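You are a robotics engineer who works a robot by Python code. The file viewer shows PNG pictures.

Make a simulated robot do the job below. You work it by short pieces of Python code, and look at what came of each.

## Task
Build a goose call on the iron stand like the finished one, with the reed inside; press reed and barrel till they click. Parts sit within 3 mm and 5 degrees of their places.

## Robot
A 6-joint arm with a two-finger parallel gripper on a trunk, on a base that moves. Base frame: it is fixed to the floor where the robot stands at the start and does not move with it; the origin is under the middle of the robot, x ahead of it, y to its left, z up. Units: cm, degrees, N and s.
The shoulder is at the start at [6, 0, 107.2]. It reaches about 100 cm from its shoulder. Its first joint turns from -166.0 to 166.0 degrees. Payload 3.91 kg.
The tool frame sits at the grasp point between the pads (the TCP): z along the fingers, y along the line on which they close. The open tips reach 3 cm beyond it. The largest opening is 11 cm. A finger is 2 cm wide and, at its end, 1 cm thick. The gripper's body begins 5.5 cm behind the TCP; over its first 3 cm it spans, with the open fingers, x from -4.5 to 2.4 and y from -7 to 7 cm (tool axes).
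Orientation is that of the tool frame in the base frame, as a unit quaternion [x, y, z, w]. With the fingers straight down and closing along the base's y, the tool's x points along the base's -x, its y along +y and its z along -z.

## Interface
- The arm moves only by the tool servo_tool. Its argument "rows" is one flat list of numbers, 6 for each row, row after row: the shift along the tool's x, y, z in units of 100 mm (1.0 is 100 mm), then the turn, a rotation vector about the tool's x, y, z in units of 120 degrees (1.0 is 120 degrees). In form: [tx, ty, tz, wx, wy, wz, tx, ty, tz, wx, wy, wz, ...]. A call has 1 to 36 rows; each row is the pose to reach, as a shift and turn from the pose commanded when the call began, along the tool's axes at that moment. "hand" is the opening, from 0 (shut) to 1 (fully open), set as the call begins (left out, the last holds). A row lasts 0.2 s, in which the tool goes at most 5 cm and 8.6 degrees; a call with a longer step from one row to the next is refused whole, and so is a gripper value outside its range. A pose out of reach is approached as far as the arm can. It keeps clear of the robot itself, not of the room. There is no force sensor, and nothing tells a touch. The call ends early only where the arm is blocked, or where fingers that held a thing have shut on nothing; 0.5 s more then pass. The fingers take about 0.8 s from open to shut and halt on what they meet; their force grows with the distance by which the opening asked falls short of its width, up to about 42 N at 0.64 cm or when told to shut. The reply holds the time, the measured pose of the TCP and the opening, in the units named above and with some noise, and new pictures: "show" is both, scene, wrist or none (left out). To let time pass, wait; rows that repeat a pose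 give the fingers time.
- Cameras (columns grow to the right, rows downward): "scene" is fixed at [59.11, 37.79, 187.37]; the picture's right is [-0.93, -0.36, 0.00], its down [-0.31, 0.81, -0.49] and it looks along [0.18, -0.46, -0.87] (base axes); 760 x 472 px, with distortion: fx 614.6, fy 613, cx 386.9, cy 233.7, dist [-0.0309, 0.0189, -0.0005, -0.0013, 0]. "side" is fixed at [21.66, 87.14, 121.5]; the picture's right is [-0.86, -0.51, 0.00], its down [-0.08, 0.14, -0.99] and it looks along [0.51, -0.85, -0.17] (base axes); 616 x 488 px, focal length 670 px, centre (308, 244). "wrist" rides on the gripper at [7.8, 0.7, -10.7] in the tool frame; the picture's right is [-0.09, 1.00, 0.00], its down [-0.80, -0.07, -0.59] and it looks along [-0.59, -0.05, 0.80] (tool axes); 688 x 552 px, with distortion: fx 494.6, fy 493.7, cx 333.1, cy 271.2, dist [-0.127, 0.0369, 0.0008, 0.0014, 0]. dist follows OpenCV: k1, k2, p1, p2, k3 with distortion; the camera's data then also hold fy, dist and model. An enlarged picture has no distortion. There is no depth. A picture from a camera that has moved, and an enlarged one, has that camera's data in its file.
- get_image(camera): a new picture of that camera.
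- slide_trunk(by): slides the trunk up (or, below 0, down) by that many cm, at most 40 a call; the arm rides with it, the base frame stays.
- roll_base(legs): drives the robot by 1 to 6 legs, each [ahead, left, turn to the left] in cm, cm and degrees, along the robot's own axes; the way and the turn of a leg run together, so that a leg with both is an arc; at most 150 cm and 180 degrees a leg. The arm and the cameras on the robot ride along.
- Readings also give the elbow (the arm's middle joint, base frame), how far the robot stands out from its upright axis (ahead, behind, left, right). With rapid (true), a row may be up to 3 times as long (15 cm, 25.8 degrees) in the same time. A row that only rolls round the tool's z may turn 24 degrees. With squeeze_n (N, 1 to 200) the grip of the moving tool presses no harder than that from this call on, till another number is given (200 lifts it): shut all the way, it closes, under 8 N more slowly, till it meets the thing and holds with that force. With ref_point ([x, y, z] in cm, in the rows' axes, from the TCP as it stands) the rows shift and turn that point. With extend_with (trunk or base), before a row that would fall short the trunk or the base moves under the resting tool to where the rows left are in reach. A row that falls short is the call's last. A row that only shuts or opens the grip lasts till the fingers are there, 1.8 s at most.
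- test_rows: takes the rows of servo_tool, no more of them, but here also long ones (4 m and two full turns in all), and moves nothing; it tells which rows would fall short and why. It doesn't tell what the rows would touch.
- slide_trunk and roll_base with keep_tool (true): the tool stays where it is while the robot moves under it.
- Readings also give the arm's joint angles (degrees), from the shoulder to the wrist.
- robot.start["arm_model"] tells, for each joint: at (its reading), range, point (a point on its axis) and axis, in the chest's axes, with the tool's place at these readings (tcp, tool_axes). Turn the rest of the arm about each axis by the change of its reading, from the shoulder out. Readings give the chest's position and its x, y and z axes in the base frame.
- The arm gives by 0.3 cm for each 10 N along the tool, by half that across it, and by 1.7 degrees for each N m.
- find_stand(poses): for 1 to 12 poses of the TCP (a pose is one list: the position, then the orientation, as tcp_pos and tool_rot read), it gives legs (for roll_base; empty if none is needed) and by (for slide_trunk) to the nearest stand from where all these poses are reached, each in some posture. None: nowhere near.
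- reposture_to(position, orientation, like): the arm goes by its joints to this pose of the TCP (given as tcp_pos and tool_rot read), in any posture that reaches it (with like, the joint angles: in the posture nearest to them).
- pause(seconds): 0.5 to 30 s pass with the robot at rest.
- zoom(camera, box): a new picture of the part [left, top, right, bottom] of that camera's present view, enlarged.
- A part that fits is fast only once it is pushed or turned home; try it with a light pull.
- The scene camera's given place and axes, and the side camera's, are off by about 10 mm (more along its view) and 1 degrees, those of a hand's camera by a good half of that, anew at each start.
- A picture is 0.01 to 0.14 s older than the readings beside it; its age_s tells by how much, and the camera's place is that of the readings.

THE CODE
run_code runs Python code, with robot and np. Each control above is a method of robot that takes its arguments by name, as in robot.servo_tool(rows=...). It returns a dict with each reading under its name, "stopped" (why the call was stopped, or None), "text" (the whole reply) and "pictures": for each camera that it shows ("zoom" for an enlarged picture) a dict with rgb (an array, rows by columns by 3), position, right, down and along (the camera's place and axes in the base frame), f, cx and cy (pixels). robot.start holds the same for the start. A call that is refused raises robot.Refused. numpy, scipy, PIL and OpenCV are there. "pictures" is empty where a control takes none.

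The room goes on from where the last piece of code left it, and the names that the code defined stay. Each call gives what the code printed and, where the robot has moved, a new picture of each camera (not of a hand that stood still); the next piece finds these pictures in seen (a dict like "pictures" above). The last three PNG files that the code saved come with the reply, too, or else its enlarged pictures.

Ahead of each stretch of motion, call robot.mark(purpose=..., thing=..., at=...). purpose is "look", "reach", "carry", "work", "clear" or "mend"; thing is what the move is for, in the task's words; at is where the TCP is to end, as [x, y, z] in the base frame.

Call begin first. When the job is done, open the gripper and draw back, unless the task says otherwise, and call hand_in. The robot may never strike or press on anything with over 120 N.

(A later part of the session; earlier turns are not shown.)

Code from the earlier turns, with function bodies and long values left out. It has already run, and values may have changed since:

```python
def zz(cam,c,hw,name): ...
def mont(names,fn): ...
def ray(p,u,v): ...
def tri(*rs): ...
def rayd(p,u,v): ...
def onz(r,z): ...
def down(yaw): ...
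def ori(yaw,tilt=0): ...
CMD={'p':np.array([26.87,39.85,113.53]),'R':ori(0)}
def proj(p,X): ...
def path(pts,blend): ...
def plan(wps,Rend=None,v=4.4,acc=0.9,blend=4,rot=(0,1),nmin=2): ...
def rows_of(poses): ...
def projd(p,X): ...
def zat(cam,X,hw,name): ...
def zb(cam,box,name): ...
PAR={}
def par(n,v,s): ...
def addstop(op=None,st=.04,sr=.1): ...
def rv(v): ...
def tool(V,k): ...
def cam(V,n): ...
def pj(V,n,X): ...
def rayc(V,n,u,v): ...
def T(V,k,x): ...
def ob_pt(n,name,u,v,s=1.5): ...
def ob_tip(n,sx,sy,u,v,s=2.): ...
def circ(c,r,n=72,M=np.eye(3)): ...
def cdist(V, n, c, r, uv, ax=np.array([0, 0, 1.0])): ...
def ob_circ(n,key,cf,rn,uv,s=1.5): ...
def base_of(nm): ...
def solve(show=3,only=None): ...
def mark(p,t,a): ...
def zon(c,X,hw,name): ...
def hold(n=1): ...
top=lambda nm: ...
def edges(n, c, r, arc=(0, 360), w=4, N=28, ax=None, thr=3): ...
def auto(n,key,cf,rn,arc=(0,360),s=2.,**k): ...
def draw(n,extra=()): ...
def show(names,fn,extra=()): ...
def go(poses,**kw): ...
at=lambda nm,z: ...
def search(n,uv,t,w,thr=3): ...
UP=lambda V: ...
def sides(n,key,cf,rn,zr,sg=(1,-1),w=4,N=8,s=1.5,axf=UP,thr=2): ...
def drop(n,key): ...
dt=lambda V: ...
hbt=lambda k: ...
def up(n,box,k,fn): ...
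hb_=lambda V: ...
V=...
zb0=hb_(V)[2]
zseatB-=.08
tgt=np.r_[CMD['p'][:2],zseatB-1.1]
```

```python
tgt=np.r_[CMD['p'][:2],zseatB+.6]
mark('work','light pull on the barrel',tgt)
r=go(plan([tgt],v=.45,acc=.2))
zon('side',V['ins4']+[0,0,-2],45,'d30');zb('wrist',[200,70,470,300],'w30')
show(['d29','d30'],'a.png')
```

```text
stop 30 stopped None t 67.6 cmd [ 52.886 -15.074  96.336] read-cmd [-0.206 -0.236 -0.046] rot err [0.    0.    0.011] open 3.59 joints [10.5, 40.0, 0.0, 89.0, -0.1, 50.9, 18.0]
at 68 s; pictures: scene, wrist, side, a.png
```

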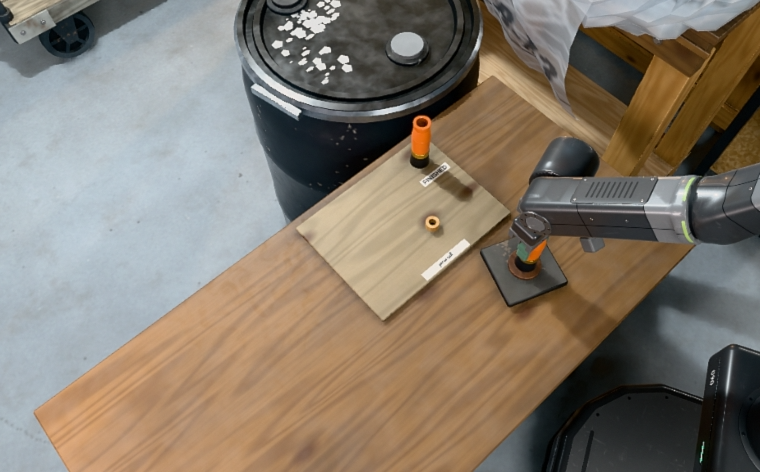

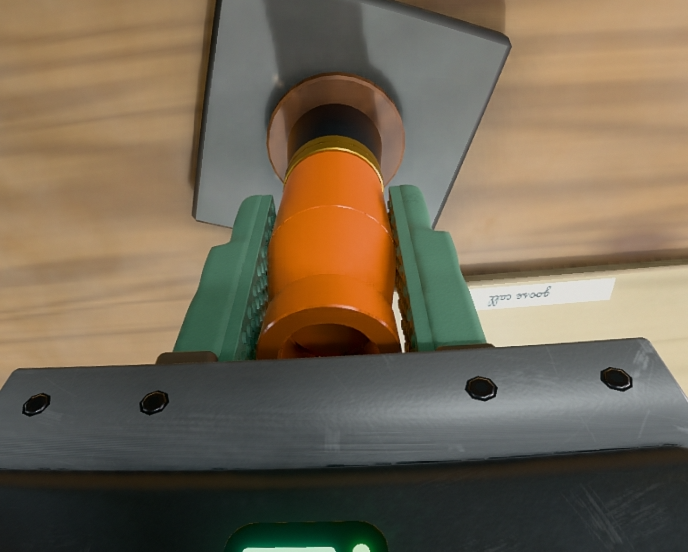

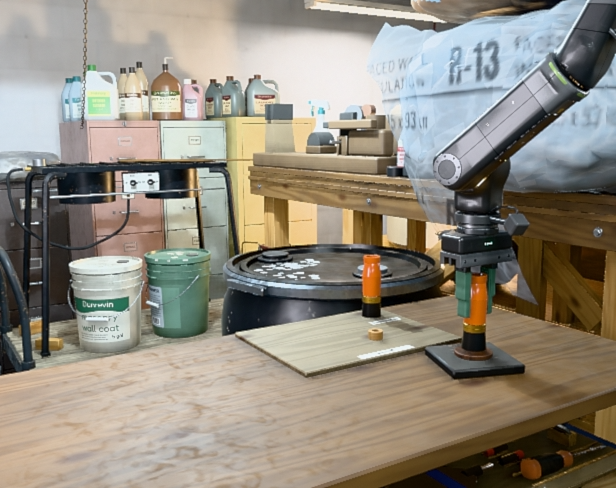

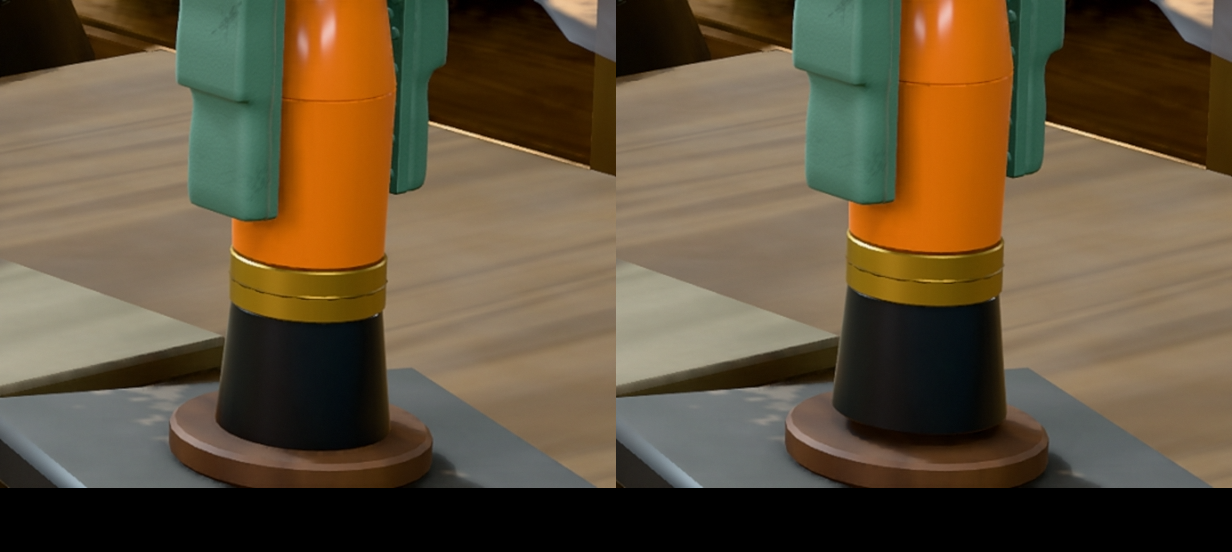

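```python
tgt=CMD['p']+[.03,.05,-.48]
mark('work','set the goose call back on the stand',tgt)
r=go(plan([tgt],v=.4,acc=.25))
end=CMD['p']+[-8,4.3,15]
mark('clear','finished goose call on the stand',end)
r=go(hold(1),hand=0.7)
r=go(plan([CMD['p']+[0,0,8],end],v=2.6,acc=.6,blend=[(4,6)]))
zon('side',V['ins4']+[0,0,-.7],60,'d33');zon('scene',V['ins4']+[0,0,-.7],62,'s33');zon('side',V['fin_top']-[0,0,6],50,'d33f')
Hf=V['fin_top'][2]-V['bz'][0];print(Hf)
ex=[circ(at('pin_top','z_disc')(V),1.99),circ(at('pin_top','z_disc')(V)+[0,0,Hf],1.63),circ(V['fin_top'],1.63),circ(base_of('fin_top')(V),1.99)]
show(['d33','d33f'],'a.png',ex);show(['s33'],'b.png',ex)
```

```text
stop 31 stopped None t 68.4 cmd [ 52.916 -15.024  95.856] read-cmd [-0.046 -0.256 -0.086] rot err [-0.139 -0.083 -0.101] open 3.59 joints [10.4, 40.4, 0.0, 89.2, -0.2, 50.3, 18.2]
stop 32 stopped None t 69.4 cmd [ 52.916 -15.024  95.856] read-cmd [-0.136 -0.196 -0.156] rot err [ 0.     0.    -0.101] open 7.68 joints [10.4, 40.5, 0.0, 89.1, -0.2, 50.4, 18.2]
stop 33 stopped None t 72.3 cmd [ 44.916 -10.724 110.856] read-cmd [-0.166 -0.016  0.094] rot err [-0.111  0.028  0.011] open 7.68 joints [6.2, 17.6, 0.0, 94.9, -0.2, 67.5, 22.4]
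11.9963885366207
at 72 s; pictures: scene, wrist, side, a.png, b.png
```

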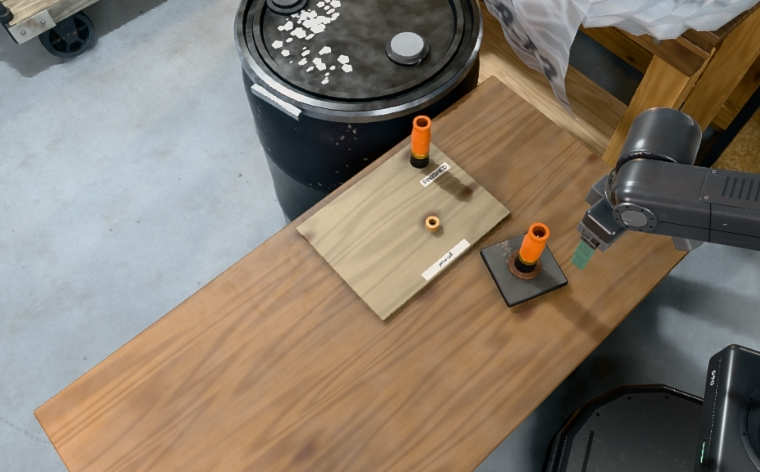

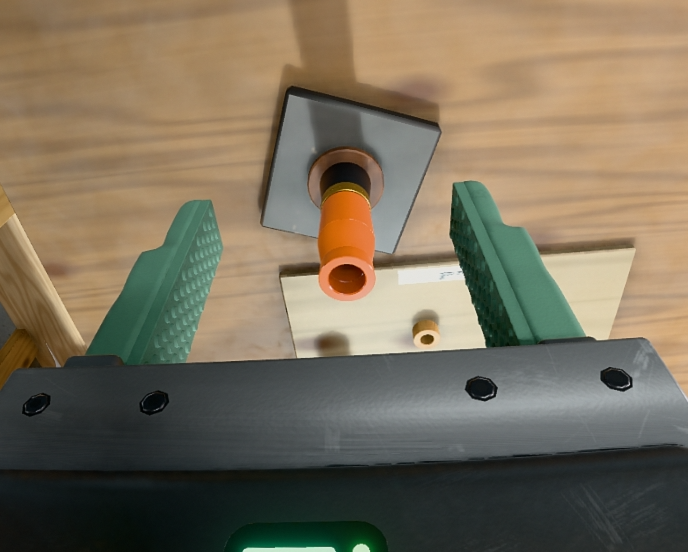

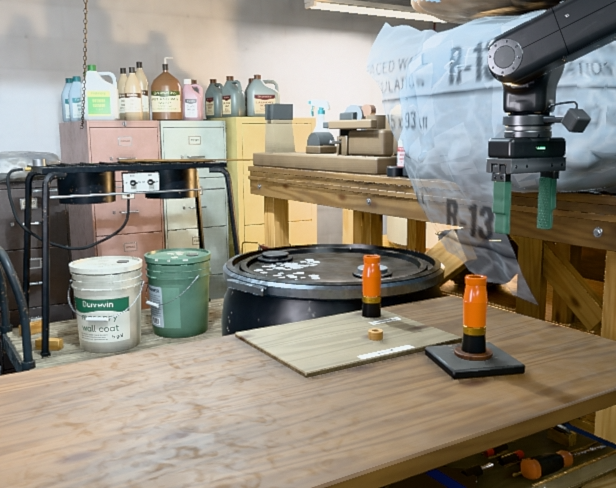

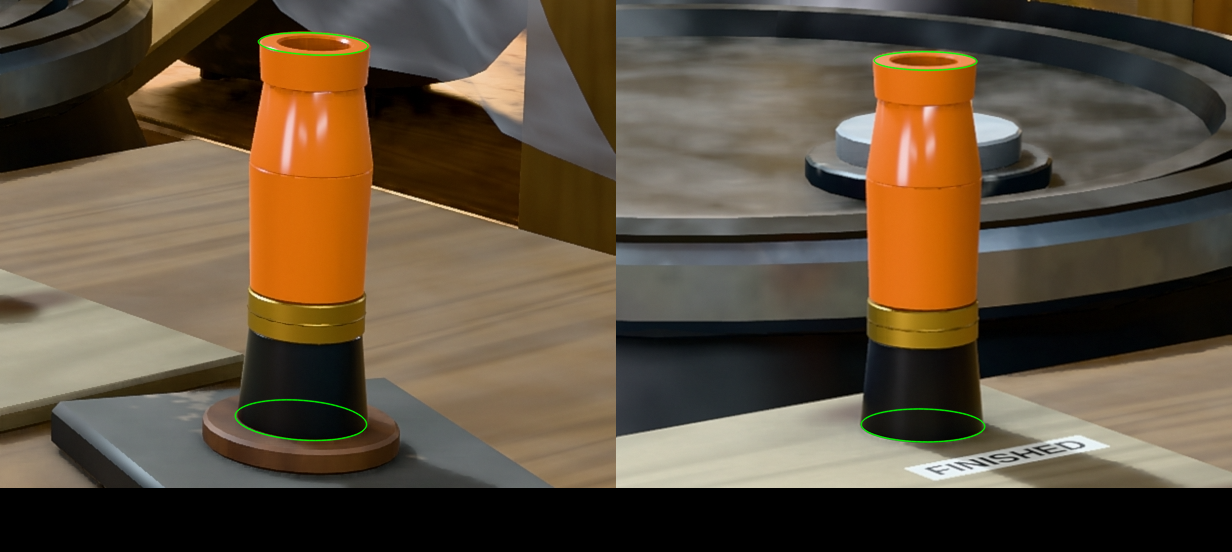

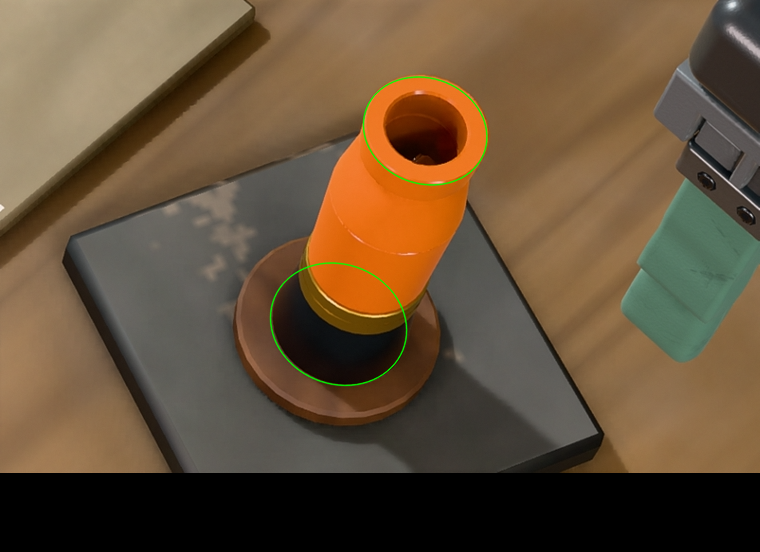

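Request:
hand_in()

```text
Handed in.
```

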